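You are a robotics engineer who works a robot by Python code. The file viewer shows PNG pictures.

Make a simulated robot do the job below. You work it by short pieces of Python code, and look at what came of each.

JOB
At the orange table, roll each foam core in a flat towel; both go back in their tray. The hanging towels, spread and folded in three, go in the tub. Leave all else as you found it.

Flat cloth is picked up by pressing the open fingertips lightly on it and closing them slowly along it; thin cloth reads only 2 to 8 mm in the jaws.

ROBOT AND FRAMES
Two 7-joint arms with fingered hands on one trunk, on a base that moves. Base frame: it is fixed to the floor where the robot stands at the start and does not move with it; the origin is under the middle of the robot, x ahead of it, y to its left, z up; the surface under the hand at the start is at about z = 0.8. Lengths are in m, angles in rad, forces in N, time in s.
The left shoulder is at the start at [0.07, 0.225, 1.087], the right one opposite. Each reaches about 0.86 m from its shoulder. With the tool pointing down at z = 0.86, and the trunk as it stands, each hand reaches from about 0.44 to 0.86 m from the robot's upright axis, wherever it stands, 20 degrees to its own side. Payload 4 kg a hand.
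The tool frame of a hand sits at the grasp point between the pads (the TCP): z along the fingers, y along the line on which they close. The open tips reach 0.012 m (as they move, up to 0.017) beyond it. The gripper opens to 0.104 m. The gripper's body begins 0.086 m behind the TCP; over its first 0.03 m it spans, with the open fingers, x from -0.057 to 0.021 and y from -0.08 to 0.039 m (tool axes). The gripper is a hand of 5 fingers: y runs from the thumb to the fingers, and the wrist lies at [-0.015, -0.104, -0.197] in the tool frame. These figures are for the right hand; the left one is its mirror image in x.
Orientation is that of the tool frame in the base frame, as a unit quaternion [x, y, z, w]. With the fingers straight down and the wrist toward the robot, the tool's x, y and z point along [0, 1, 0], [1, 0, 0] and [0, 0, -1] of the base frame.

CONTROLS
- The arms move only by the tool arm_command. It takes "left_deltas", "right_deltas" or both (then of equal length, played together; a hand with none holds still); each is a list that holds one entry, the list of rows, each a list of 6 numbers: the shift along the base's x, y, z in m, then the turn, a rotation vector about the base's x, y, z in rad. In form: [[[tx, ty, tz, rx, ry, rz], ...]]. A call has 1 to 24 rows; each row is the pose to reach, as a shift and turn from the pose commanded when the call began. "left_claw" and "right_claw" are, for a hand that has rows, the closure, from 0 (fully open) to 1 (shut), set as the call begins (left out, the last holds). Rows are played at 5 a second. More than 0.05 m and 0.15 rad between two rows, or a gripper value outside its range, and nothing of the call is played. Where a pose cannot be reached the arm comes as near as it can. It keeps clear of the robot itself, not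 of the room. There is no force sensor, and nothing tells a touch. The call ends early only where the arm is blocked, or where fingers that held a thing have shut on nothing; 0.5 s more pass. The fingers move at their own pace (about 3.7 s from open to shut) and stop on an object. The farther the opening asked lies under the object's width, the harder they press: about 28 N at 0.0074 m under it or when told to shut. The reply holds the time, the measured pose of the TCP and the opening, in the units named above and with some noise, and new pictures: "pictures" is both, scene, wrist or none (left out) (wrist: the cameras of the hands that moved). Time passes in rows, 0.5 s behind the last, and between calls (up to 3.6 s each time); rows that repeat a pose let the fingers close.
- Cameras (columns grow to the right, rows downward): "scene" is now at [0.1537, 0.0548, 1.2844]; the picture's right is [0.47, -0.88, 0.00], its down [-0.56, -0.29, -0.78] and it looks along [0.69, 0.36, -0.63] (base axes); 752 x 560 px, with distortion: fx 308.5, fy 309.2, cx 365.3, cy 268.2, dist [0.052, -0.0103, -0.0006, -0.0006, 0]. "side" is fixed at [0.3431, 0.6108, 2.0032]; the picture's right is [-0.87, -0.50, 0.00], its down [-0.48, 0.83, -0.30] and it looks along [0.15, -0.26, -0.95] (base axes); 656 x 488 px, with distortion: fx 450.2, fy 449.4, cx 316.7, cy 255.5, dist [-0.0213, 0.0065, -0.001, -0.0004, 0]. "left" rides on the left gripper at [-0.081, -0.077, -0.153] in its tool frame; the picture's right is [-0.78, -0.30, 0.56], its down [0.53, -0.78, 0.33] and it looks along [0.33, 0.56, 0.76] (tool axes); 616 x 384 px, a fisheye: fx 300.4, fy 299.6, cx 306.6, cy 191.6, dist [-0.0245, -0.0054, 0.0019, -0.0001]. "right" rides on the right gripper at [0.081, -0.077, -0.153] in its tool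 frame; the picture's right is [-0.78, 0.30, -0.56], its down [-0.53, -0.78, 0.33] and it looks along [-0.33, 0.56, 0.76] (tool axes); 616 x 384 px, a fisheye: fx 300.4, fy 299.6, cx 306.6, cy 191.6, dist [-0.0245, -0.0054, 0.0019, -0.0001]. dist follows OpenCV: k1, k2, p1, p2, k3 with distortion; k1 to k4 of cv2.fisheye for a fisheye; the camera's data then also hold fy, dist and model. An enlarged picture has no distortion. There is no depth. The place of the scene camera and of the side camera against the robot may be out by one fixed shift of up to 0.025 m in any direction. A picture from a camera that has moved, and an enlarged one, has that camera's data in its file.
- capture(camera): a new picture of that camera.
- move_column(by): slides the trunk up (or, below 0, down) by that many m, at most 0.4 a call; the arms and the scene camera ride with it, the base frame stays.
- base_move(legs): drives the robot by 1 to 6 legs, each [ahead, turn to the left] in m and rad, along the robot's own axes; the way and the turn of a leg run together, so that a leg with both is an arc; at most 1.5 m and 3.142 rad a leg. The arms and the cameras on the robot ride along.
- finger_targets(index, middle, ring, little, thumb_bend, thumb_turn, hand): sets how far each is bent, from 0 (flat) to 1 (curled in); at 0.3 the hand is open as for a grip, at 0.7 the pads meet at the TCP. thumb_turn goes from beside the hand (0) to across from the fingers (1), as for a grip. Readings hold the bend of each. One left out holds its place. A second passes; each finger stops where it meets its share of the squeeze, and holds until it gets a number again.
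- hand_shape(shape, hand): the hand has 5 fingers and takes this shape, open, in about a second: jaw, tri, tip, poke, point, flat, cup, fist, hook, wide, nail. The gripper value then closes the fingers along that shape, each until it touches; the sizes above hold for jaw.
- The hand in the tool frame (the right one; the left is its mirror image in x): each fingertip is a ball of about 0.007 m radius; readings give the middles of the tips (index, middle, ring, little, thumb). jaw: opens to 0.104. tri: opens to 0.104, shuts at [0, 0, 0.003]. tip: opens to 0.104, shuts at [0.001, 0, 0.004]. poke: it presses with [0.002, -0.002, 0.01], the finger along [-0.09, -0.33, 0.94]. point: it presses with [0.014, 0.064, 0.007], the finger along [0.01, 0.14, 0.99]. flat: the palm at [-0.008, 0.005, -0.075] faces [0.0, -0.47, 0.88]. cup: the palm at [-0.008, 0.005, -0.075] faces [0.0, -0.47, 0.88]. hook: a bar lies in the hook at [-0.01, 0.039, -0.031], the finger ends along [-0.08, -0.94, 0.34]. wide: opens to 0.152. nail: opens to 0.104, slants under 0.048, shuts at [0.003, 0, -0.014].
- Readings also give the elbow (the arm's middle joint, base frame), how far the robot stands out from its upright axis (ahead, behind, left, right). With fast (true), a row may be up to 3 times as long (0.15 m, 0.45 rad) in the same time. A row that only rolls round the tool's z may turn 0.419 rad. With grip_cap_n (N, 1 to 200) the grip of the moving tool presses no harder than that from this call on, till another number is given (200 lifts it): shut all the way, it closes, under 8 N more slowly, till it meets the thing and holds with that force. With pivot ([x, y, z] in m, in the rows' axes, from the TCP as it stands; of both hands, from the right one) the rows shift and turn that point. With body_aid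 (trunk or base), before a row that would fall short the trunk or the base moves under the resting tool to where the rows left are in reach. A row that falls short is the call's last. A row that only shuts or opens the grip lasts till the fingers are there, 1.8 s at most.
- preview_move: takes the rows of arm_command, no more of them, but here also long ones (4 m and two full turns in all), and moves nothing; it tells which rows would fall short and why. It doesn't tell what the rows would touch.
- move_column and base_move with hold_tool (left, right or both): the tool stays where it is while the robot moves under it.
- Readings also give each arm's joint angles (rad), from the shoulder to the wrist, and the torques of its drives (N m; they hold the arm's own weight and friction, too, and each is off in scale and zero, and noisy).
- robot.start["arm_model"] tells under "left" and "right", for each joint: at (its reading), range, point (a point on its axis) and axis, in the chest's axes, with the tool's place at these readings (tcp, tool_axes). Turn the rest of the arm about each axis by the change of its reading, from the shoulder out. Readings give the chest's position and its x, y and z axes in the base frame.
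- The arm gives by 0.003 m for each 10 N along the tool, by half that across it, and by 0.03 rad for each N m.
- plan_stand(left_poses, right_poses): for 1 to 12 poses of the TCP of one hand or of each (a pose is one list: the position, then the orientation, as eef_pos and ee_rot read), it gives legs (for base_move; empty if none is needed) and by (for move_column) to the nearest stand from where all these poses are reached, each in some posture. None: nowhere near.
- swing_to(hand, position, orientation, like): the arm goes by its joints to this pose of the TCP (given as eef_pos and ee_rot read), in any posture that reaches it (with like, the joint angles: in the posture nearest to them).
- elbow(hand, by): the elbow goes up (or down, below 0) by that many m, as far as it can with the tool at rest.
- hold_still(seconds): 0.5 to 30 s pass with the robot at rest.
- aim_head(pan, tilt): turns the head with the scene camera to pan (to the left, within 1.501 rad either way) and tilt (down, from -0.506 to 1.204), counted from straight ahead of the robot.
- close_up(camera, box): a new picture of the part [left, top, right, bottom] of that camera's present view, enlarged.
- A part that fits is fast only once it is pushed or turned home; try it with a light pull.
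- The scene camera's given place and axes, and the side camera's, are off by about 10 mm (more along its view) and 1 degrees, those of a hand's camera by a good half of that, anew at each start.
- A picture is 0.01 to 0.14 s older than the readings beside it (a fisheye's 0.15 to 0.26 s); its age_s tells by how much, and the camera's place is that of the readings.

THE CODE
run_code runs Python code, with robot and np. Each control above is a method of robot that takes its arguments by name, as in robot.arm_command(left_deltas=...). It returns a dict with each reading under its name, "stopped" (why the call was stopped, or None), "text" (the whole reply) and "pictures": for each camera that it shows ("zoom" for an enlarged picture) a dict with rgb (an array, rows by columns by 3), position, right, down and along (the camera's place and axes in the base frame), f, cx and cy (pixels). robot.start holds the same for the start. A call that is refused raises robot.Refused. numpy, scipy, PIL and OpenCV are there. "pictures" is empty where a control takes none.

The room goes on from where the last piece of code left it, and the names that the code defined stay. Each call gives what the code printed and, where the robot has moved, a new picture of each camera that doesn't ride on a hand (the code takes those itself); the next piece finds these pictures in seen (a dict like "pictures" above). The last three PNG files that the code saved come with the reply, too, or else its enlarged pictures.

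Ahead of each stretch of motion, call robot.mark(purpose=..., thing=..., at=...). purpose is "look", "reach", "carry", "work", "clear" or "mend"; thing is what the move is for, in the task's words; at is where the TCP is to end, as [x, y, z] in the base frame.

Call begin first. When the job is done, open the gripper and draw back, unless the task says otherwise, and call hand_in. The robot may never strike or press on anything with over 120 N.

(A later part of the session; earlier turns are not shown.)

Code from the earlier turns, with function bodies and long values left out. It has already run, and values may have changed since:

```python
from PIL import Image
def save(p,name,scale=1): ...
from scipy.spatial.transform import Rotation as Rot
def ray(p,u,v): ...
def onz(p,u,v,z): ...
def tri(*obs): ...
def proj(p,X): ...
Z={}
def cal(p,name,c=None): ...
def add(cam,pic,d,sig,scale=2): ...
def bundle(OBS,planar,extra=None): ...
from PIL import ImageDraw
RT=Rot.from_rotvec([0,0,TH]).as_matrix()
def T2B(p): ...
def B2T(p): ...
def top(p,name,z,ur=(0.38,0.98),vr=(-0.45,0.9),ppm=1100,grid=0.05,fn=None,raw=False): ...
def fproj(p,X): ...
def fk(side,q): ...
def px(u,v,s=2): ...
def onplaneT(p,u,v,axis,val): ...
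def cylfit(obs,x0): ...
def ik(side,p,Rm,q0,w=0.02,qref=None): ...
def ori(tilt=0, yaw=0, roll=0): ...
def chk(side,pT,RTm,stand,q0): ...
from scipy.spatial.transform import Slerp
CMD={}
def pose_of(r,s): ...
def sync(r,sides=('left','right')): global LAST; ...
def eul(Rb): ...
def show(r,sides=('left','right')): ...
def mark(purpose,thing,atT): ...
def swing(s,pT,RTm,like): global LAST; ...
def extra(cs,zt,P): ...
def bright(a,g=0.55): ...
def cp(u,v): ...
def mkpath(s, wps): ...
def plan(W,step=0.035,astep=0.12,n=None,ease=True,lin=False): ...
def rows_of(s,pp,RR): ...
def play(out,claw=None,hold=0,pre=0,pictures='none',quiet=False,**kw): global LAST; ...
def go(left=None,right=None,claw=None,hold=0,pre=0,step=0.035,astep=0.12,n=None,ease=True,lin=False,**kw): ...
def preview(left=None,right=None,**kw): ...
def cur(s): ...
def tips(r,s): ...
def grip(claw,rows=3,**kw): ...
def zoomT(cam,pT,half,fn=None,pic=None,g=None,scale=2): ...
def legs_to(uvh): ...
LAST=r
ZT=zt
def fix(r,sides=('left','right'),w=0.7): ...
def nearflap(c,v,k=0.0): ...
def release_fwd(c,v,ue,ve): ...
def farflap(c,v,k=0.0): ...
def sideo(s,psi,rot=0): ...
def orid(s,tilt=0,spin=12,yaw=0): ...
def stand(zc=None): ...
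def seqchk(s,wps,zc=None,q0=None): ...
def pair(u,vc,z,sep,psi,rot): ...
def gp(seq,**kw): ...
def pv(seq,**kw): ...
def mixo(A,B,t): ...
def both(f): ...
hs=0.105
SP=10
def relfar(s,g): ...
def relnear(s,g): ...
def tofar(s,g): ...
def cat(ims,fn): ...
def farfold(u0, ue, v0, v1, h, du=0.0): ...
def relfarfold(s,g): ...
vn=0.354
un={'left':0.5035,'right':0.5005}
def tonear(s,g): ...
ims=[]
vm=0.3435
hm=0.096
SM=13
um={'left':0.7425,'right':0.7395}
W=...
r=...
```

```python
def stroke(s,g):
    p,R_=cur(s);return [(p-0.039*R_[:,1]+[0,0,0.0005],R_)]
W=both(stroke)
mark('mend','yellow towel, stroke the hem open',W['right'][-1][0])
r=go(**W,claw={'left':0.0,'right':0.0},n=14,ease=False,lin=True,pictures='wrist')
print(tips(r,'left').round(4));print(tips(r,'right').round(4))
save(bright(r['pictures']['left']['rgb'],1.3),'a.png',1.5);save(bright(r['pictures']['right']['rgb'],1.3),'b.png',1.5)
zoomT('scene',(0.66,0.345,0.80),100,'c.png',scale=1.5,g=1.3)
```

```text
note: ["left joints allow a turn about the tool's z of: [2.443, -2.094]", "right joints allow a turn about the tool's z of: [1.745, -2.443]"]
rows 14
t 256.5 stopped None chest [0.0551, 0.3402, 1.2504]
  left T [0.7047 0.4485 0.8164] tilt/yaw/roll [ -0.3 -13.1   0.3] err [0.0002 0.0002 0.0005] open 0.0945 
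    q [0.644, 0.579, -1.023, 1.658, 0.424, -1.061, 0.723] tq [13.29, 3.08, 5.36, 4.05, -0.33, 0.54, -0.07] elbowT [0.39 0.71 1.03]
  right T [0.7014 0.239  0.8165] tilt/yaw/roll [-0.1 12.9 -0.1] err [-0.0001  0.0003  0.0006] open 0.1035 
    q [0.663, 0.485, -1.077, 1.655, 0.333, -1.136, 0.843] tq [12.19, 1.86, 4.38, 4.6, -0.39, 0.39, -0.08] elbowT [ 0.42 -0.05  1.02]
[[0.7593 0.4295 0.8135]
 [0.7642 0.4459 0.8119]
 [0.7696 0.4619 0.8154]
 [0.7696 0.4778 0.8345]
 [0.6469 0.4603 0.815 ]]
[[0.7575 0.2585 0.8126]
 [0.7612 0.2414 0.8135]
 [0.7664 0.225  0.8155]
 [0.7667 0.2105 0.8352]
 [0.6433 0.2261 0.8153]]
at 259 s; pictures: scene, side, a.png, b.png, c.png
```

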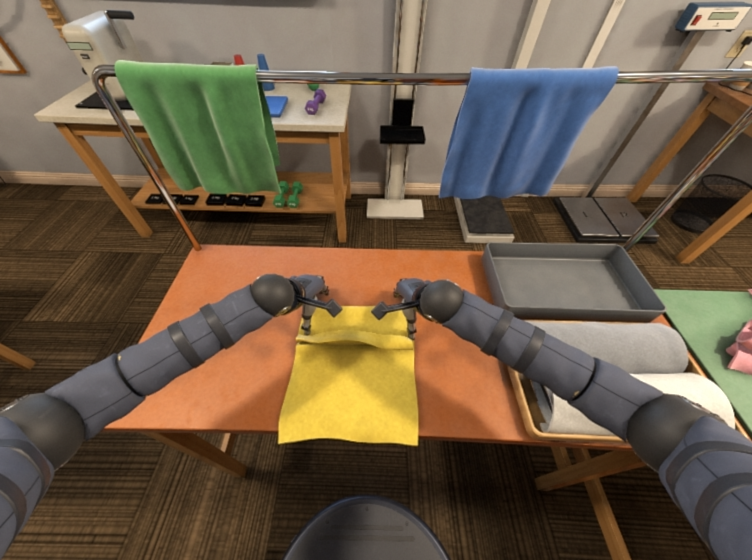

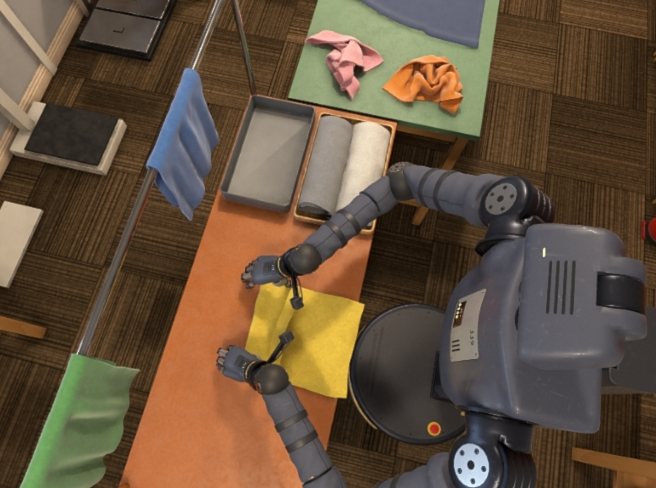

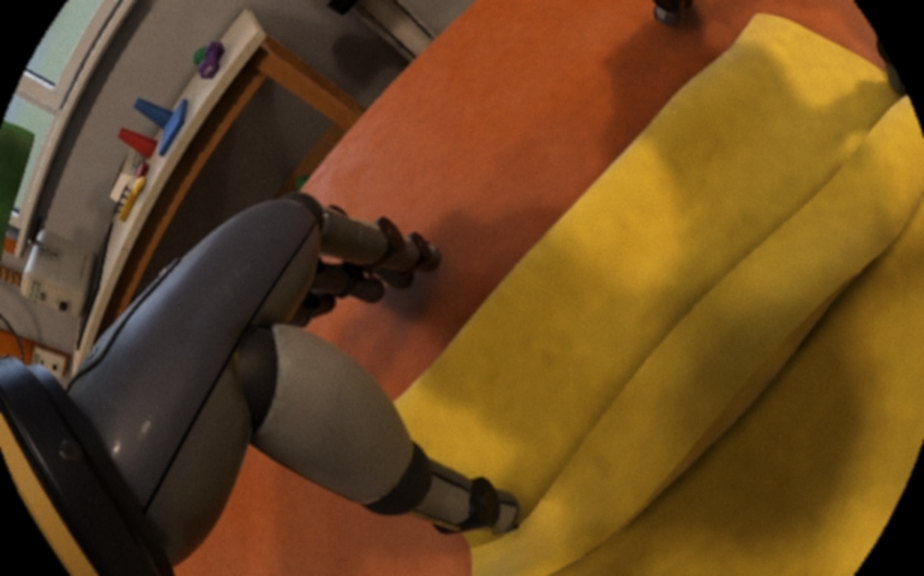

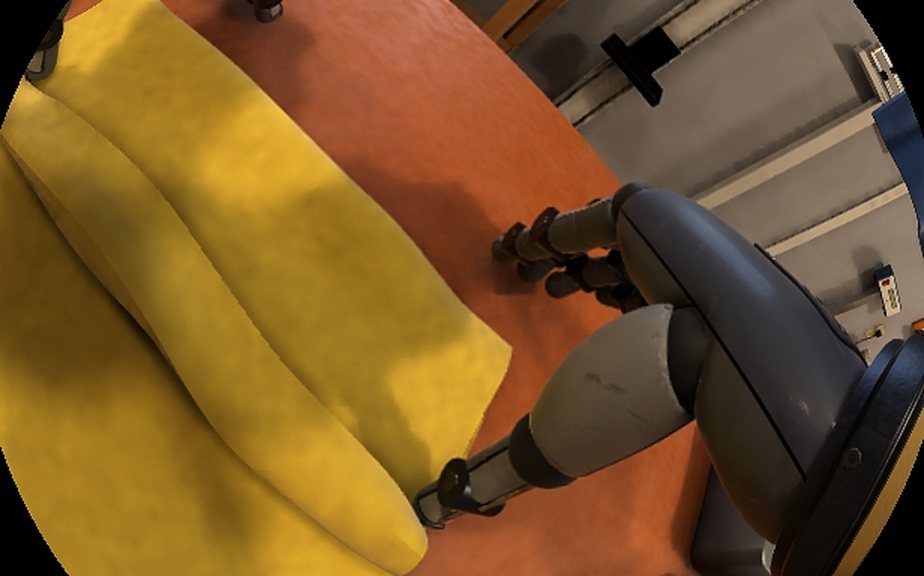

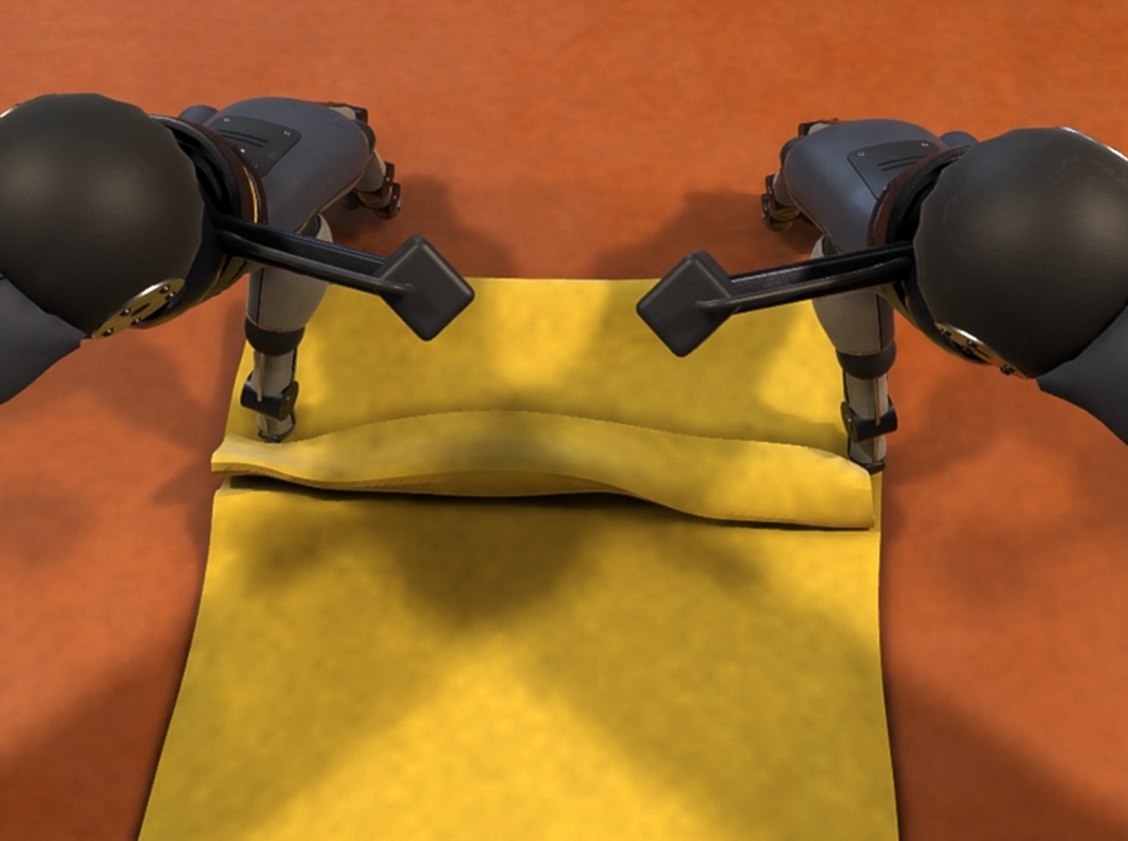

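```python
zd=zoomT('side',(0.62,0.34,0.80),115)
top(zd,'side',ZT+0.006,ur=(0.40,0.82),vr=(0.14,0.56),ppm=2000,grid=0.02,fn='t.png')
ims=[]
for cam,p,h in [('scene',(0.64,0.45,0.81),36),('scene',(0.64,0.24,0.81),36)]:
    z=zoomT(cam,p,h);ims.append(Image.fromarray(bright(z['rgb'],1.3)));Z['h%d'%len(ims)]=z
cat(ims,'a.png')
ims=[]
for cam,p,h in [('left',(0.645,0.455,0.81),55),('right',(0.64,0.23,0.81),55)]:
    z=zoomT(cam,p,h);ims.append(Image.fromarray(bright(z['rgb'],0.9)).resize((750,750),Image.LANCZOS));Z['hw'+cam]=z
cat(ims,'b.png')
print(LAST['text'])
```

```text
time_s: 256.5
left_eef_pos: [0.5522, 0.6267, 0.8164]
left_ee_rot: [0.688, 0.726, 0.0, -0.004]
left_opening: 0.0945
left_shape: jaw
left_bend: [0.31, 0.3, 0.3, 0.31, 0.37, 0.97]
left_fingertips: [[-0.0061, 0.0575, 0.0025], [0.0109, 0.0586, 0.0042], [0.0278, 0.0602, 0.0008], [0.0434, 0.0565, -0.0182], [-0.0015, -0.0589, 0.0017]]
left_joint angles: [0.644, 0.579, -1.023, 1.658, 0.424, -1.061, 0.723]
left_joint torques: [13.29, 3.08, 5.36, 4.05, -0.33, 0.54, -0.07]
left_elbow: [0.178, 0.788, 1.029]
right_eef_pos: [0.6073, 0.4246, 0.8165]
right_ee_rot: [0.507, 0.862, -0.001, 0.0]
right_opening: 0.1035
right_shape: jaw
right_bend: [0.3, 0.3, 0.3, 0.3, 0.29, 0.97]
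right_fingertips: [[0.0064, 0.059, 0.0038], [-0.0111, 0.0588, 0.0029], [-0.0282, 0.0602, 0.0009], [-0.0424, 0.0572, -0.0188], [0.0004, -0.0595, 0.0013]]
right_joint angles: [0.663, 0.485, -1.077, 1.655, 0.333, -1.136, 0.843]
right_joint torques: [12.19, 1.86, 4.38, 4.6, -0.39, 0.39, -0.08]
right_elbow: [0.413, 0.07, 1.02]
left joints allow a turn about the tool's z of: [2.443, -2.094]
right joints allow a turn about the tool's z of: [1.745, -2.443]
trunk travel left (down, up): [-0.746, 0.194]
robot x, y, heading: [0.0578, 0.3393, 0.299]
stands out: [0.64, 0.27, 0.47, 0.44]
chest position: [0.0551, 0.3402, 1.2504]
chest axes: [[0.9554, 0.2954, 0.0], [-0.2954, 0.9554, -0.0001], [0.0, 0.0001, 1.0]]
head pan, tilt: [0.002, 0.85]
at 266 s; pictures: t.png, a.png, b.png
```

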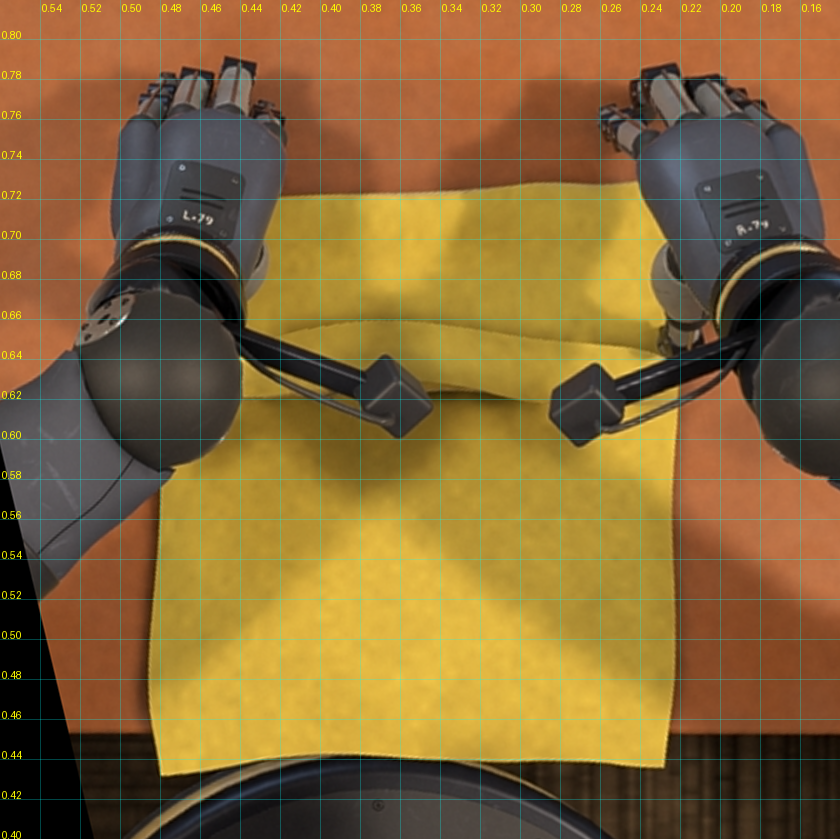

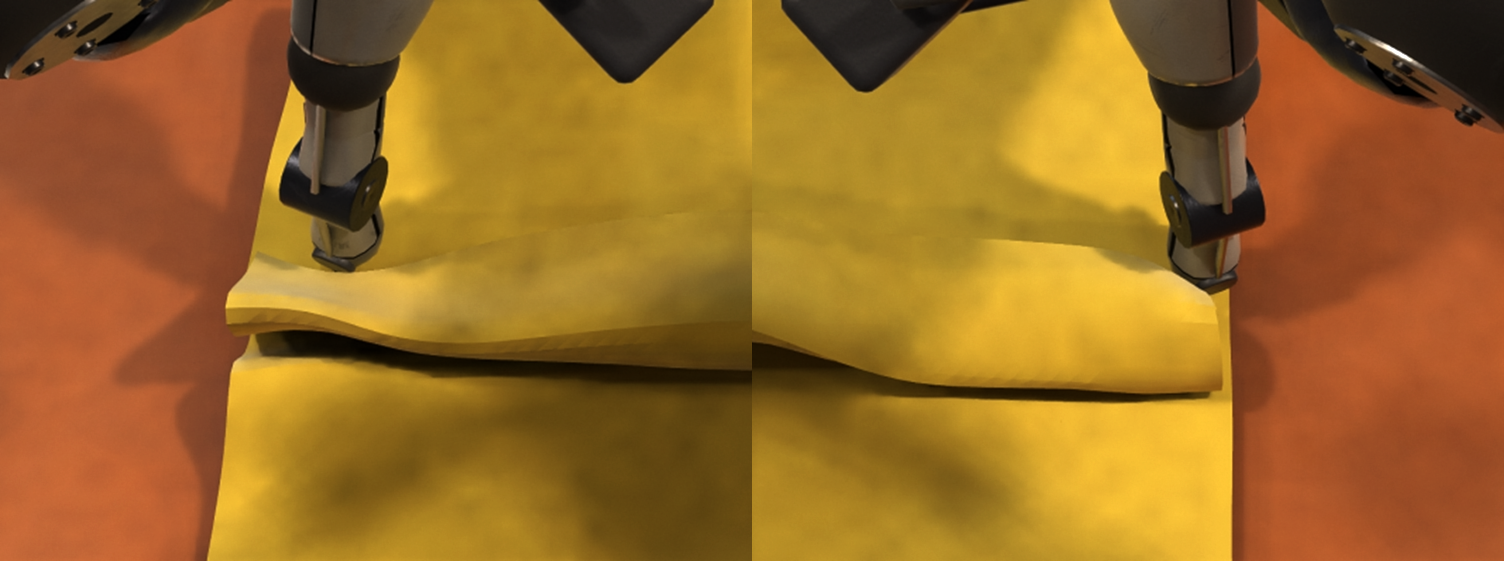

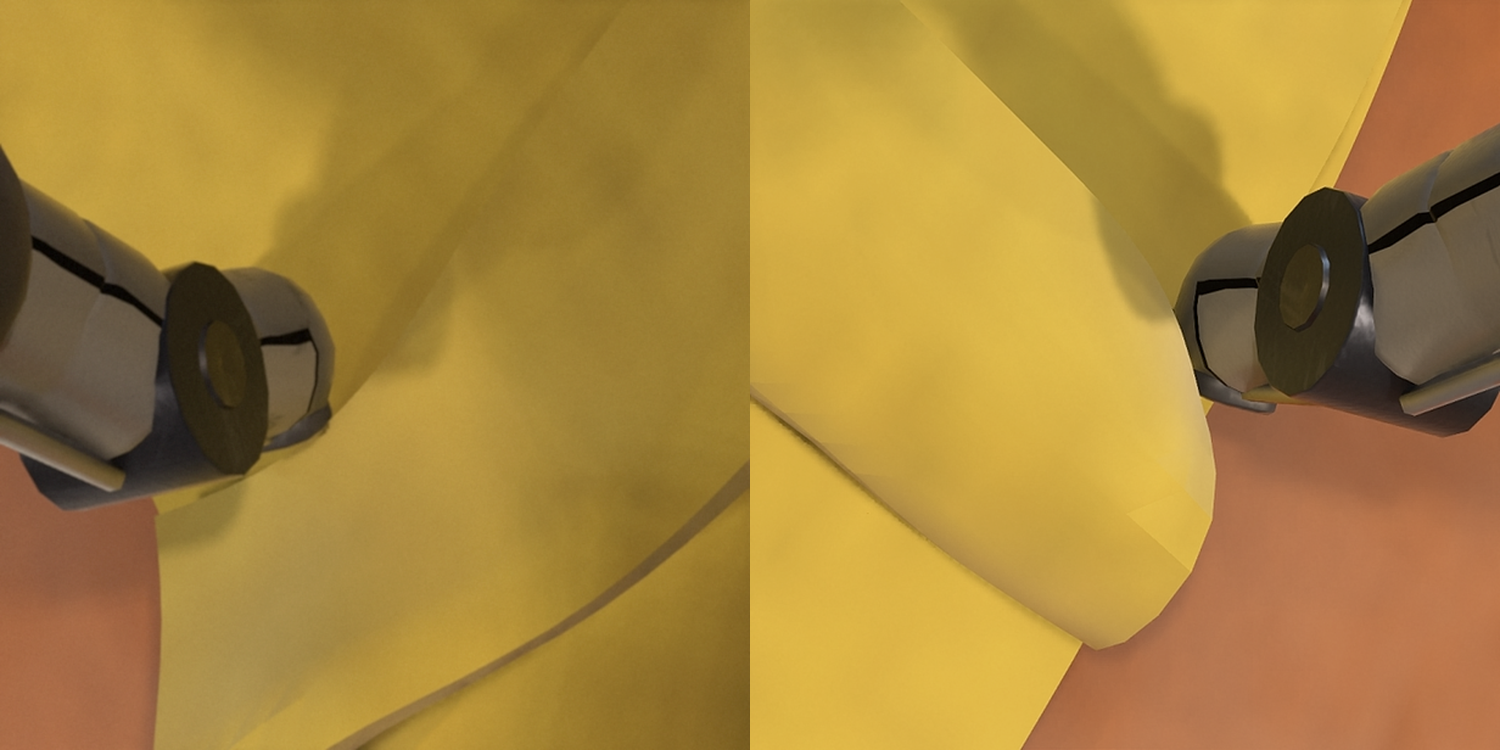

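```python
zr=robot.close_up(camera='right',box=[0,0,90,90])['pictures']['zoom']
zl=robot.close_up(camera='left',box=[526,0,616,90])['pictures']['zoom']
cat([Image.fromarray(bright(z['rgb'],0.7)).resize((750,750),Image.LANCZOS) for z in (zr,zl)],'a.png')
zr2=zoomT('right',(0.645,0.228,0.812),26);zl2=zoomT('left',(0.647,0.46,0.812),26)
cat([Image.fromarray(bright(z['rgb'],0.6)).resize((750,750),Image.LANCZOS) for z in (zl2,zr2)],'b.png')
ims=[]
for s,p in [('left',(0.647,0.46,0.812)),('right',(0.643,0.226,0.812))]:
    z=zoomT('scene',p,16);Z['th'+s]=z;im=Image.fromarray(bright(z['rgb'],0.7));d=ImageDraw.Draw(im)
    c=tips(LAST,s)[4];q=fproj(cal(z,'scene'),T2B(c))[0];rad=0.007*z['f']/np.linalg.norm(T2B(c)-z['position'])
    d.ellipse([q[0]-rad,q[1]-rad,q[0]+rad,q[1]+rad],outline=(255,0,0));ims.append(im)
cat(ims,'c.png')
```

```text
at 274 s; pictures: a.png, b.png, c.png
```

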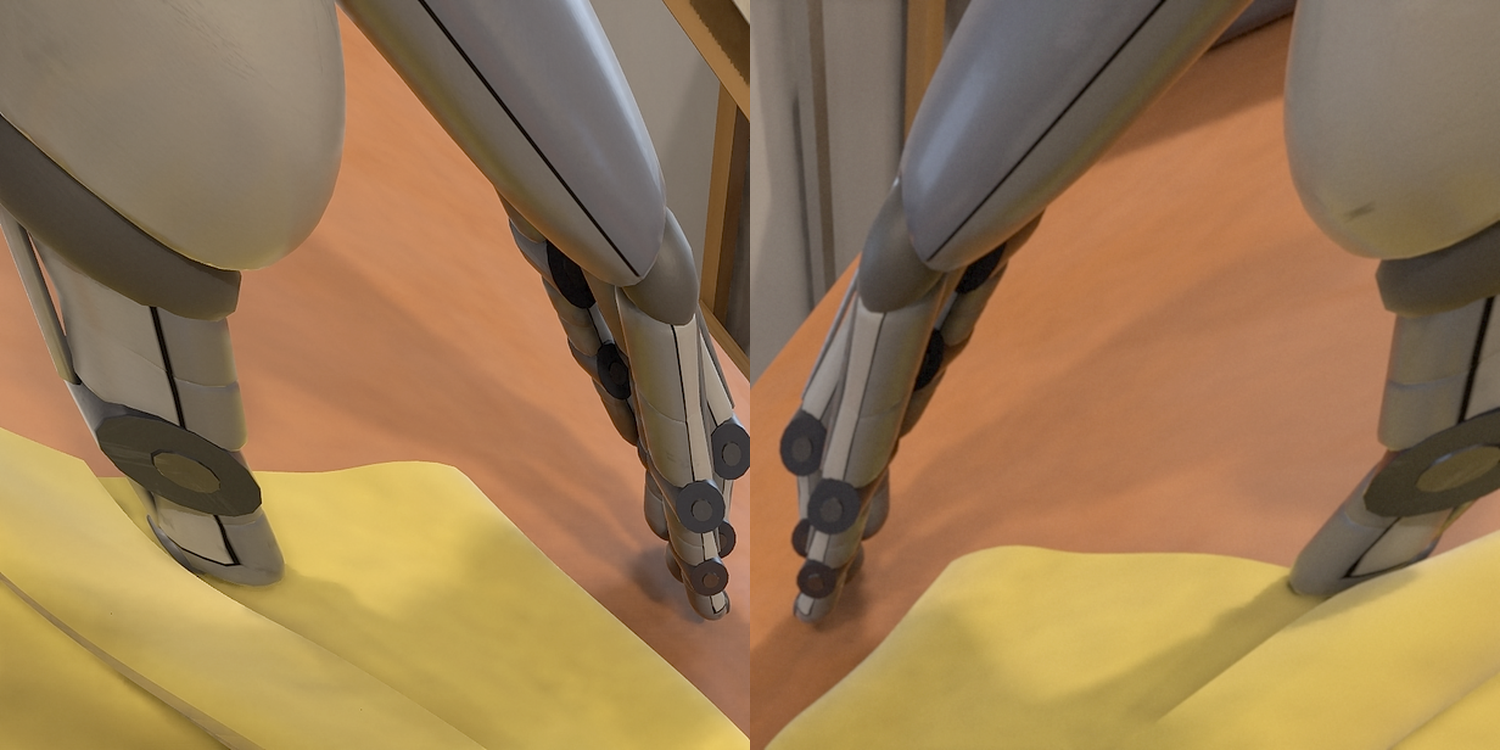

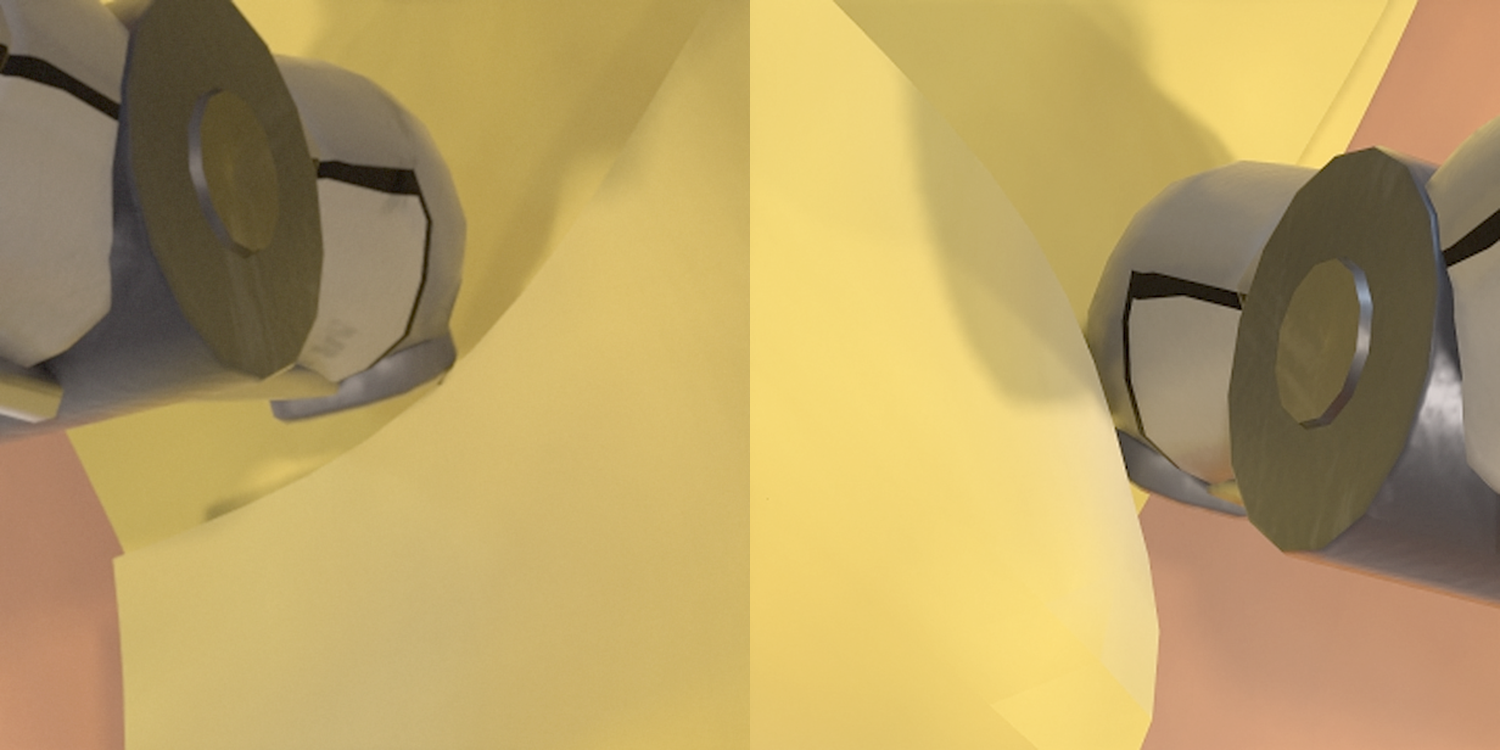

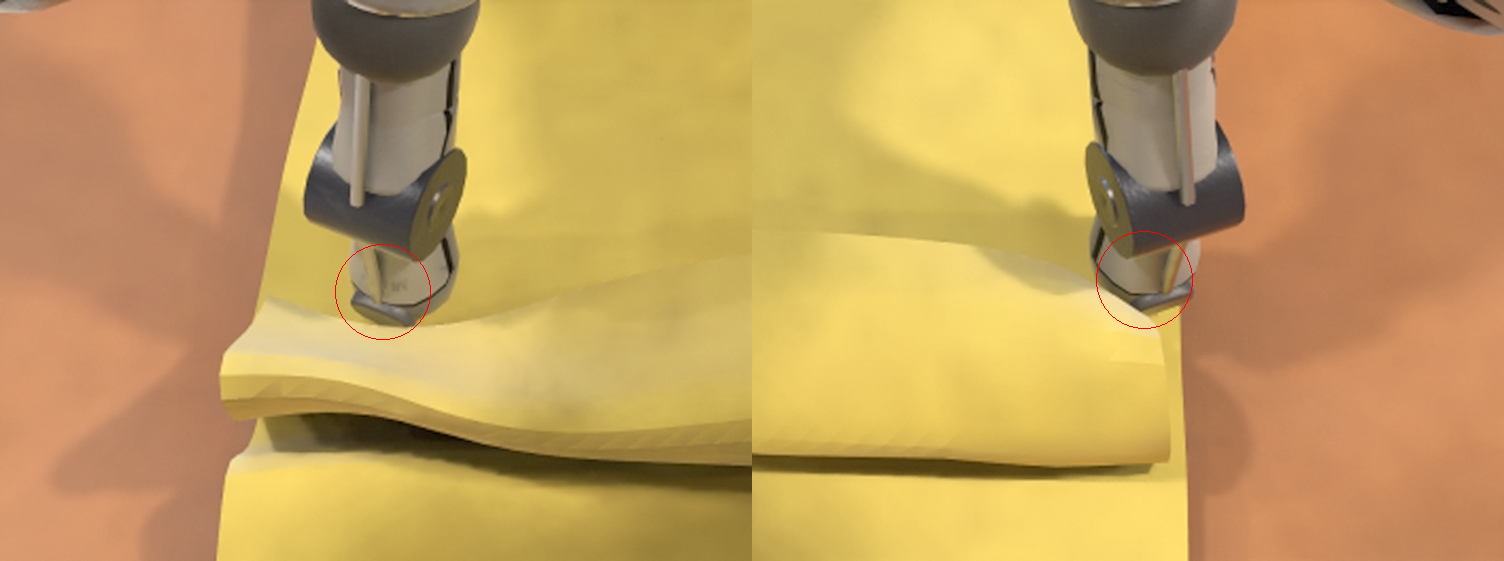

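```python
def dcl(c): return 0.0145+0.104*(1-c)
def strokepose(s,g,fu,fv,d,tilt,zsurf,spin=13,roll=2):
    # middle between index and middle tips over (fu,fv); lowest finger on zsurf
    R_=ori(tilt,0,-g*roll)@Rot.from_euler('z',g*spin,degrees=True).as_matrix()
    I=R_@[-g*0.006,d/2,0.004];M=R_@[g*0.011,d/2,0.004];Tb=R_@[0,-d/2,np.interp(d,[0.04,0.119],[0.0027,0.0015])]
    c=(I+M)/2;p=np.array([fu-c[0],fv-c[1],zsurf+0.007-min(I[2],M[2])])
    return p,R_,p+Tb
print(np.allclose(strokepose('left',1,0,0,.05,0,0,13,0)[1],orid('left',0,13)))
zs2=ZT+0.006
F0={'left':(0.699,0.4405),'right':(0.706,0.2595)}
for s,g in (('left',1),('right',-1)):
    for du,d,t in [(0,0.05,-1.7),(0.015,0.073,-1.9),(0.03,0.096,-3.2),(0.045,0.119,-4.5)]:
        p,R_,Tb=strokepose(s,g,F0[s][0]+du,F0[s][1],d,t,zs2);print(s,p.round(4),'thumb',Tb.round(4),'clear mm',round((Tb[2]-0.0085-zs2)*1000,1),'cam v',(p+R_@[-g*0.081,-0.077,-0.153])[1].round(3))
```

```text
True
left [0.6742 0.4439 0.8184] thumb [0.6498 0.4494 0.8163] clear mm 1.4 cam v 0.388
left [0.678  0.4465 0.8187] thumb [0.6424 0.4546 0.8174] clear mm 2.5 cam v 0.39
left [0.682  0.4491 0.8201] thumb [0.6352 0.4599 0.8205] clear mm 5.6 cam v 0.393
left [0.686  0.4517 0.822 ] thumb [0.628  0.4652 0.8246] clear mm 9.7 cam v 0.396
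right [0.6812 0.2561 0.8184] thumb [0.6568 0.2506 0.8163] clear mm 1.4 cam v 0.312
right [0.685  0.2535 0.8187] thumb [0.6494 0.2454 0.8174] clear mm 2.5 cam v 0.31
right [0.689  0.2509 0.8201] thumb [0.6422 0.2401 0.8205] clear mm 5.6 cam v 0.307
right [0.693  0.2483 0.822 ] thumb [0.635  0.2348 0.8246] clear mm 9.7 cam v 0.304
at 274 s; pictures: none, as the robot has not moved
```

```python
def thumbpose(s,g,tu,tv,tz,d,tilt,spin=13,roll=2):
    p,R_,Tb=strokepose(s,g,0,0,d,tilt,0,spin,roll)
    return p-Tb+[tu,tv,tz],R_
T0={'left':(0.6475,0.460),'right':(0.6445,0.227)};T1={'left':(0.651,0.4494),'right':(0.658,0.2506)}
def phA(s,g):
    w=[]
    for k,kk,t in [(0.25,0.3,5),(0.5,0.6,6),(0.75,0.85,6),(1,1,4)]:
        d=0.119-0.069*k;tu=T0[s][0]+(T1[s][0]-T0[s][0])*min(1,kk*1.5);tv=T0[s][1]+(T1[s][1]-T0[s][1])*kk
        w.append(thumbpose(s,g,tu,tv,0.817,d,t))
    return w
def playw(W,rowsper,claw=None,**kw):
    # equal time per waypoint
    out={}
    for s,w in W.items():
        ps=np.array([CMD[s][0]]+[T2B(p) for p,_ in w]);Rs=Rot.from_matrix([CMD[s][1]]+[RT@R_ for _,R_ in w])
        k=np.r_[0,np.cumsum(rowsper if np.ndim(rowsper) else [rowsper]*len(w))];t=np.arange(1,k[-1]+1)
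        out[s]=(np.stack([np.interp(t,k,ps[:,i]) for i in range(3)],1),Slerp(k,Rs)(t))
    return play(out,claw,**kw)
def press(s,g):
    p,R_,Tb=strokepose(s,g,F0[s][0]+0.001,F0[s][1],0.05,-1.7,zs2-0.003);return [(p,R_)]
W=both(lambda s,g:phA(s,g)+press(s,g))
r=preview(**W)
if 'every row is in reach' in r['text']:
    mark('mend','yellow towel, hold the flap behind the hem',W['right'][-1][0])
    r=playw(W,[3,3,3,3,3],claw={'left':0.659,'right':0.659},pictures='wrist')
    print(tips(r,'left').round(4));print(tips(r,'right').round(4))
    save(bright(r['pictures']['left']['rgb'],1.0),'a.png',1.5);save(bright(r['pictures']['right']['rgb'],1.0),'b.png',1.5)
    zoomT('scene',(0.65,0.345,0.80),80,'c.png',scale=1.5,g=1.3)
```

```text
every row is in reach
left fingertips at the last pose, as now bent (base frame): [[0.582, 0.611, 0.812], [0.583, 0.628, 0.81], [0.584, 0.645, 0.812], [0.579, 0.661, 0.831], [0.47, 0.61, 0.816]]
right fingertips at the last pose, as now bent (base frame): [[0.632, 0.47, 0.812], [0.64, 0.455, 0.811], [0.65, 0.441, 0.813], [0.655, 0.426, 0.832], [0.536, 0.409, 0.816]]
STOPPED stopped in row 9 (left hand): the held thing left the tool; the commanded pose is now the measured one
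time_s: 278.8
left_eef_pos: [0.5353, 0.6171, 0.8237]
left_ee_rot: [0.686, 0.725, 0.036, 0.039]
left_opening: 0.0316
left_shape: jaw
left_bend: [0.57, 0.57, 0.57, 0.56, 0.58, 1.0]
left_fingertips: [[-0.0064, 0.024, 0.0033], [0.0115, 0.0238, 0.0039], [0.0281, 0.0252, 0.0002], [0.0429, 0.0268, -0.0119], [0.0001, -0.0245, 0.0031]]
left_joint angles: [0.545, 0.63, -1.0, 1.789, 0.269, -1.009, 0.822]
left_joint torques: [11.36, 3.28, 5.43, 5.21, -0.48, 0.47, 0.03]
left_elbow: [0.148, 0.793, 1.02]
right_eef_pos: [0.5938, 0.4358, 0.8235]
right_ee_rot: [0.506, 0.861, 0.047, 0.023]
right_opening: 0.0295
right_shape: jaw
right_bend: [0.57, 0.57, 0.57, 0.57, 0.59, 1.0]
right_fingertips: [[0.0062, 0.0242, 0.0045], [-0.0117, 0.0232, 0.0035], [-0.0277, 0.023, 0.0006], [-0.0425, 0.0255, -0.0121], [0.0004, -0.0238, 0.0032]]
right_joint angles: [0.611, 0.496, -1.093, 1.735, 0.185, -1.105, 0.939]
right_joint torques: [11.65, 1.04, 4.21, 5.11, -0.62, 0.21, 0.01]
right_elbow: [0.401, 0.064, 1.011]
left joints allow a turn about the tool's z of: [3.491, -1.92]
right joints allow a turn about the tool's z of: [1.745, -3.491]
trunk travel left (down, up): [-0.746, 0.194]
robot x, y, heading: [0.0578, 0.3393, 0.299]
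stands out: [0.6, 0.27, 0.48, 0.44]
chest position: [0.055, 0.3402, 1.2508]
chest axes: [[0.9554, 0.2954, 0.0001], [-0.2954, 0.9554, -0.0001], [-0.0001, 0.0001, 1.0]]
head pan, tilt: [0.002, 0.85]
stopped in row 9 (left hand): the held thing left the tool; the commanded pose is now the measured one
[[0.7079 0.4323 0.823 ]
 [0.7118 0.4497 0.8223]
 [0.7165 0.4657 0.826 ]
 [0.7202 0.4801 0.8381]
 [0.6624 0.4494 0.818 ]]
[[0.7141 0.2651 0.8216]
 [0.717  0.2474 0.8223]
 [0.7201 0.2317 0.8251]
 [0.7246 0.2174 0.8379]
 [0.6687 0.2487 0.8178]]
at 279 s; pictures: scene, side, a.png, b.png, c.png
```

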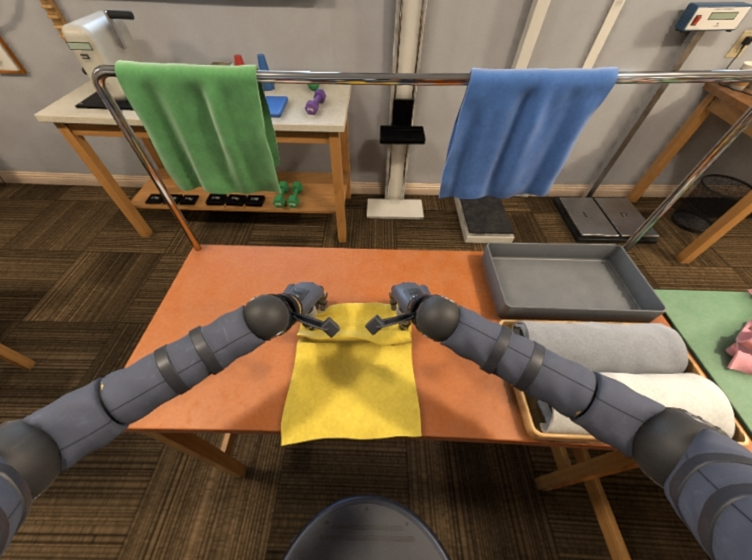

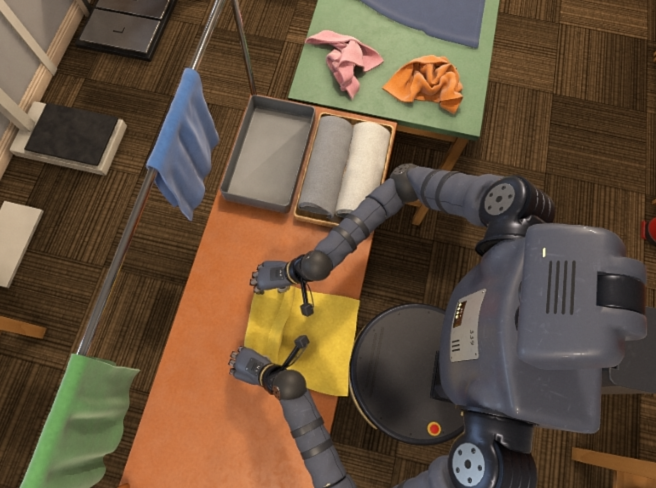

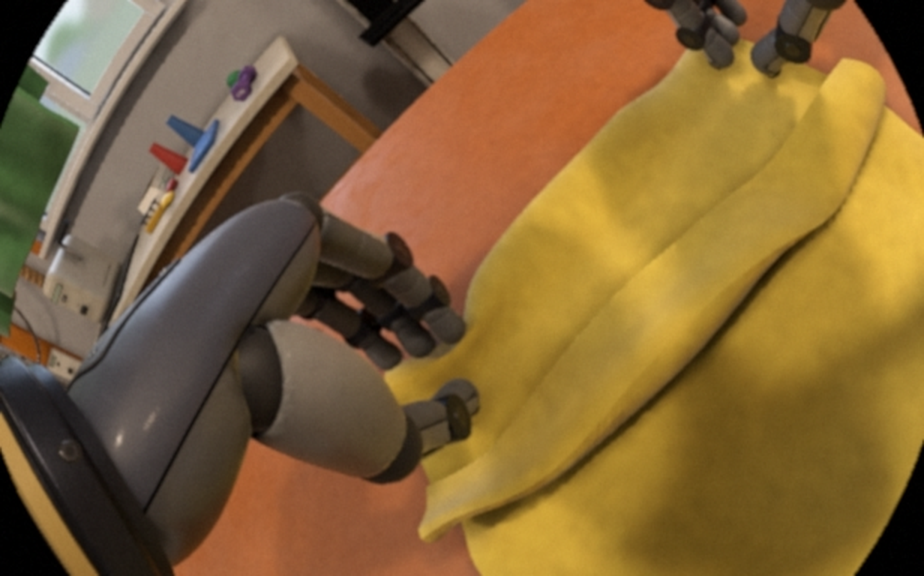

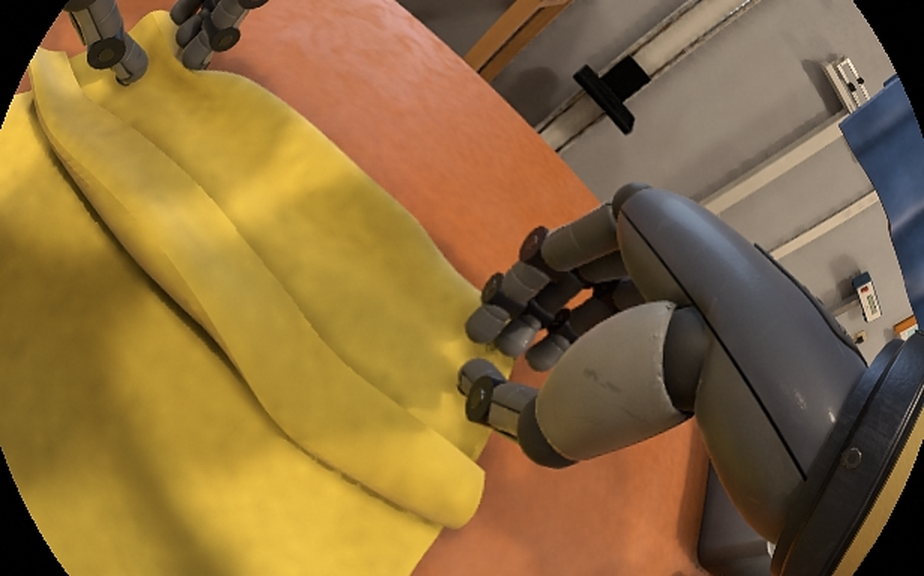

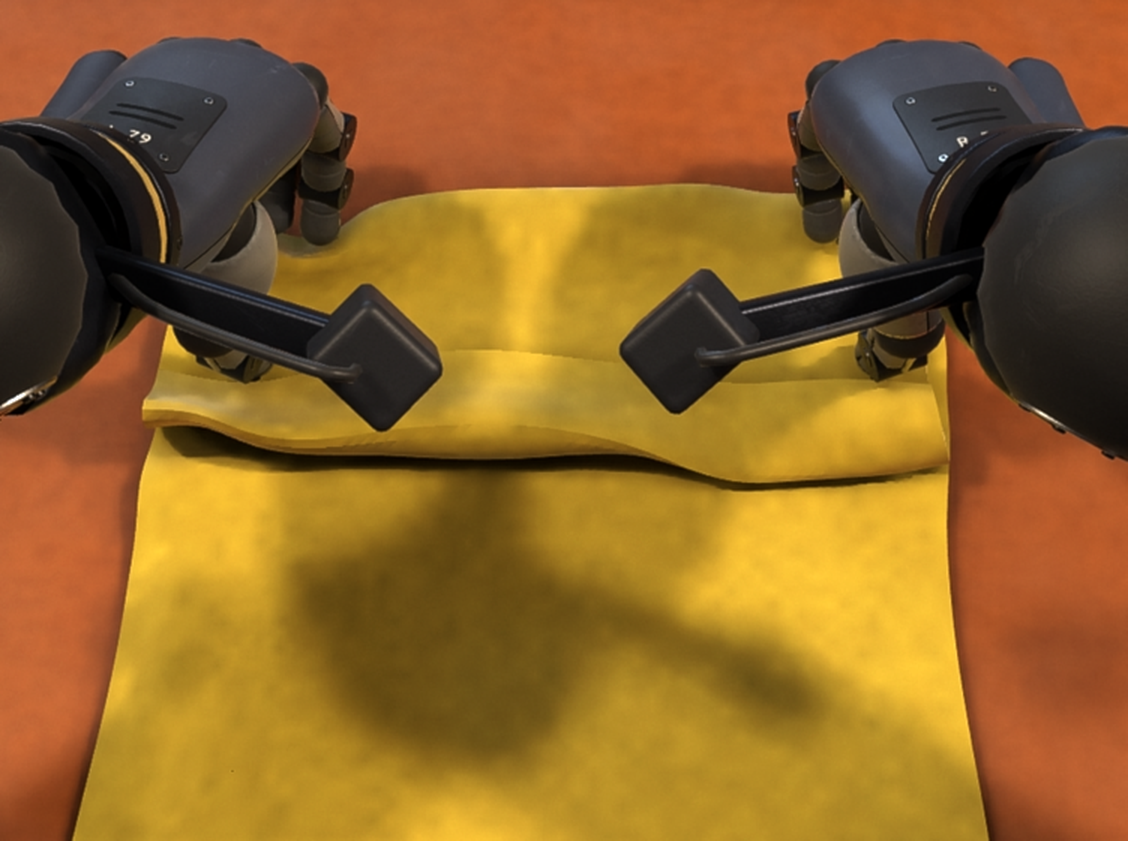

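```python
zd=zoomT('side',(0.62,0.34,0.80),115)
top(zd,'side',ZT+0.008,ur=(0.40,0.82),vr=(0.14,0.56),ppm=2000,grid=0.02,fn='t.png')
zr=robot.close_up(camera='right',box=[10,0,200,150])['pictures']['zoom']
zl=robot.close_up(camera='left',box=[416,0,606,150])['pictures']['zoom']
cat([Image.fromarray(bright(z['rgb'],1.0)).resize((760,600),Image.LANCZOS) for z in (zr,zl)],'a.png')
i1=top(robot.capture(camera='left')['pictures']['left'],'left',ZT+0.009,ur=(0.59,0.77),vr=(0.34,0.52),ppm=4000,grid=0.01)
i2=top(robot.capture(camera='right')['pictures']['right'],'right',ZT+0.009,ur=(0.59,0.77),vr=(0.18,0.36),ppm=4000,grid=0.01)
cat([i1,i2],'w.png')
print(LAST['left_opening'],LAST['right_opening'])
```

```text
0.0316 0.0295
at 279 s; pictures: t.png, a.png, w.png
```

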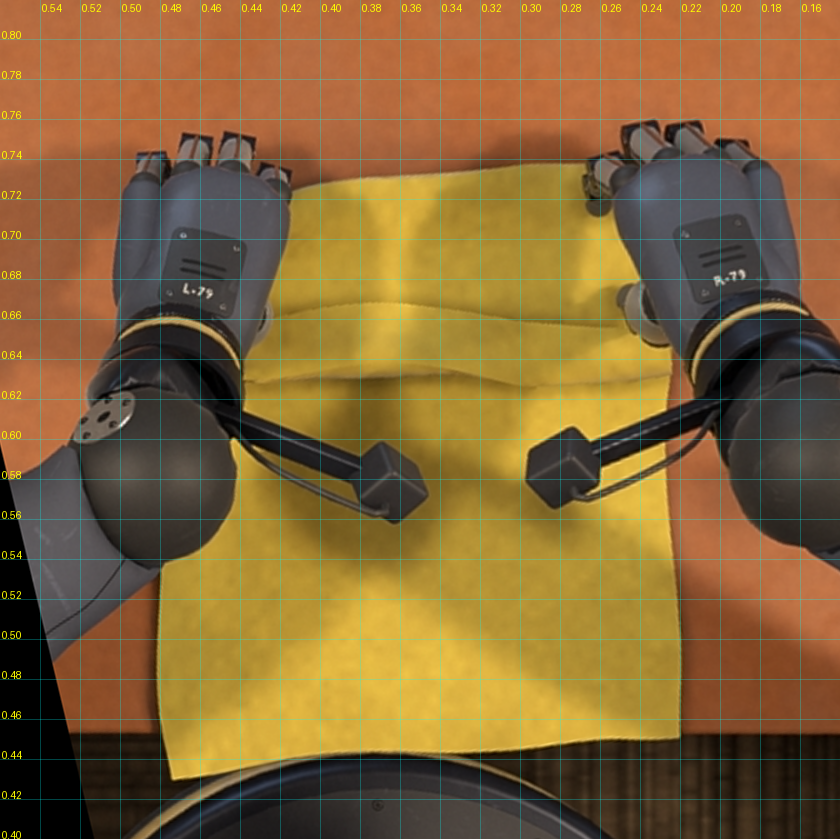

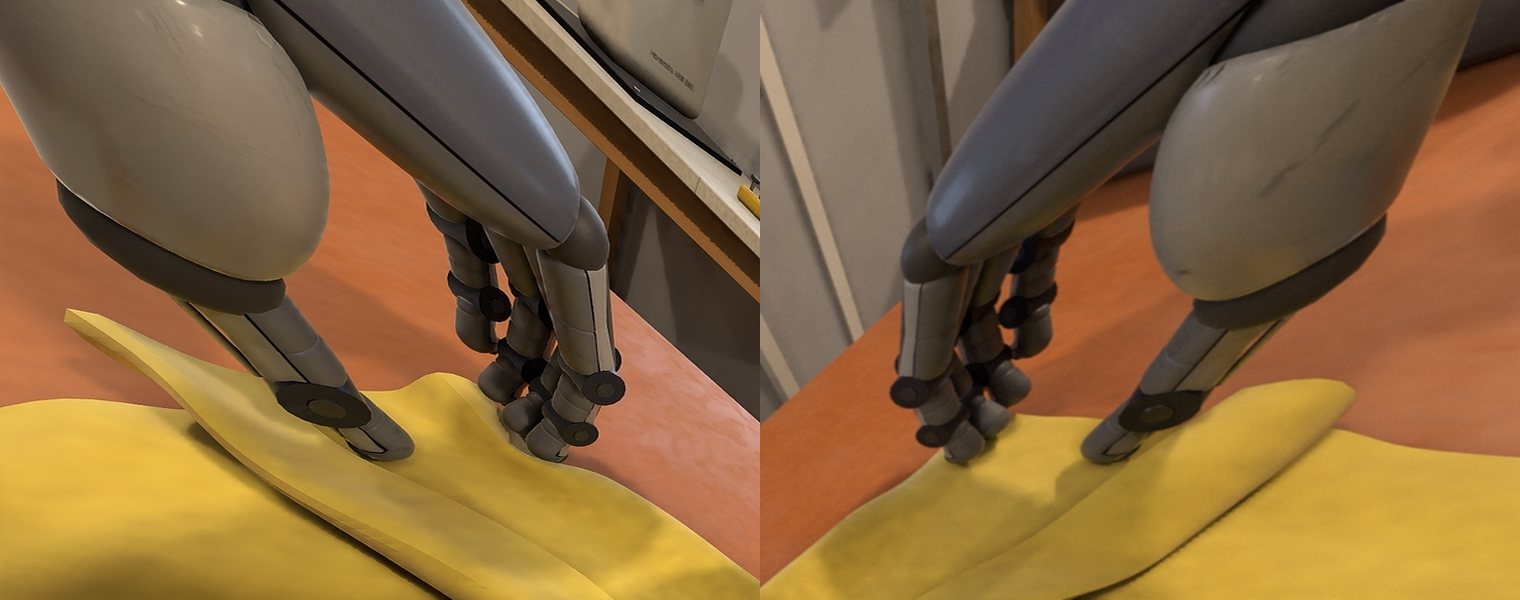

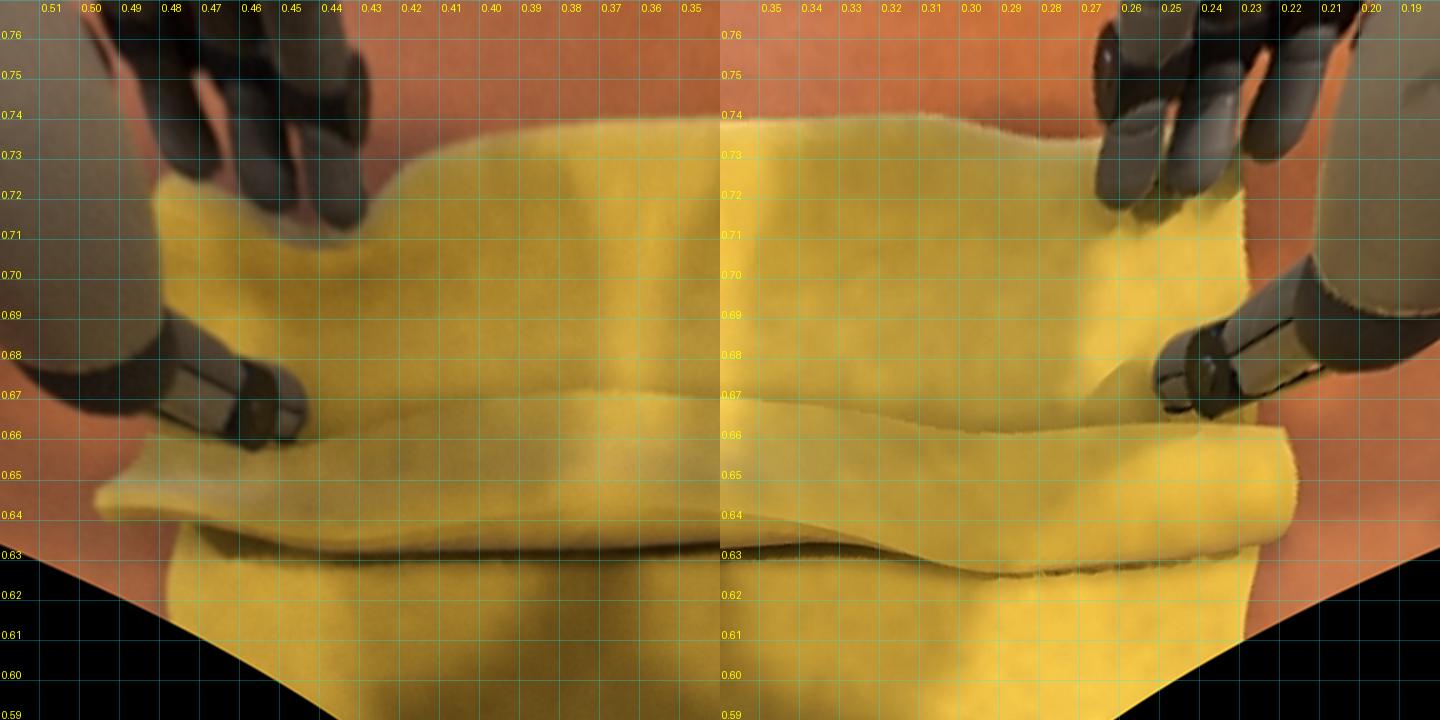

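```python
d0=0.048
F0={'left':(0.7075,0.4405),'right':(0.7145,0.2585)}
def prs(s,g):
    a=thumbpose(s,g,*( (0.666,0.4494,0.8225) if s=='left' else (0.669,0.249,0.818)),d0,15 if s=='left' else 6)
    b=thumbpose(s,g,*( (0.664,0.4494,0.820) if s=='left' else (0.669,0.249,0.818)),d0,9 if s=='left' else 4)
    p,R_,Tb=strokepose(s,g,*F0[s],d0,-1.9,zs2-0.003)
    return [a,b,(p,R_)]
W=both(prs)
r=playw(W,[2,2,3],pictures='wrist')
print(tips(r,'left').round(4));print(tips(r,'right').round(4))
save(bright(r['pictures']['left']['rgb'],1.0),'a.png',1.5);save(bright(r['pictures']['right']['rgb'],1.0),'b.png',1.5)
zr=robot.close_up(camera='right',box=[10,0,200,150])['pictures']['zoom']
zl=robot.close_up(camera='left',box=[416,0,606,150])['pictures']['zoom']
cat([Image.fromarray(bright(z['rgb'],1.0)).resize((760,600),Image.LANCZOS) for z in (zr,zl)],'c.png')
```

```text
note: ["left joints allow a turn about the tool's z of: [3.142, -1.745]", "right joints allow a turn about the tool's z of: [1.571, -2.443]"]
rows 7
t 280.8 stopped None chest [0.0541, 0.3396, 1.2509]
  left T [0.6837 0.4425 0.8194] tilt/yaw/roll [ -0.9 -13.   -2.4] err [-0.     -0.0012  0.004 ] open 0.0344 
    q [0.602, 0.604, -1.0, 1.724, 0.443, -1.07, 0.744] tq [10.11, 3.9, 3.79, 2.64, -0.27, -0.14, -0.08] elbowT [0.38 0.71 1.02]
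  right T [0.6914 0.2549 0.8184] tilt/yaw/roll [-1.  12.9  2.3] err [ 0.0007 -0.0005  0.003 ] open 0.0341 
    q [0.66, 0.466, -1.08, 1.663, 0.354, -1.147, 0.866] tq [10.14, 1.22, 3.1, 4.53, -0.06, 0.03, 0.0] elbowT [ 0.42 -0.04  1.02]
[[0.7045 0.4312 0.815 ]
 [0.7081 0.448  0.8148]
 [0.714  0.4633 0.8184]
 [0.7197 0.4787 0.8291]
 [0.6586 0.4479 0.8168]]
[[0.7142 0.2668 0.8139]
 [0.7183 0.2508 0.8135]
 [0.7234 0.2332 0.8161]
 [0.7274 0.2183 0.8286]
 [0.6669 0.2493 0.816 ]]
at 281 s; pictures: scene, side, a.png, b.png, c.png
```

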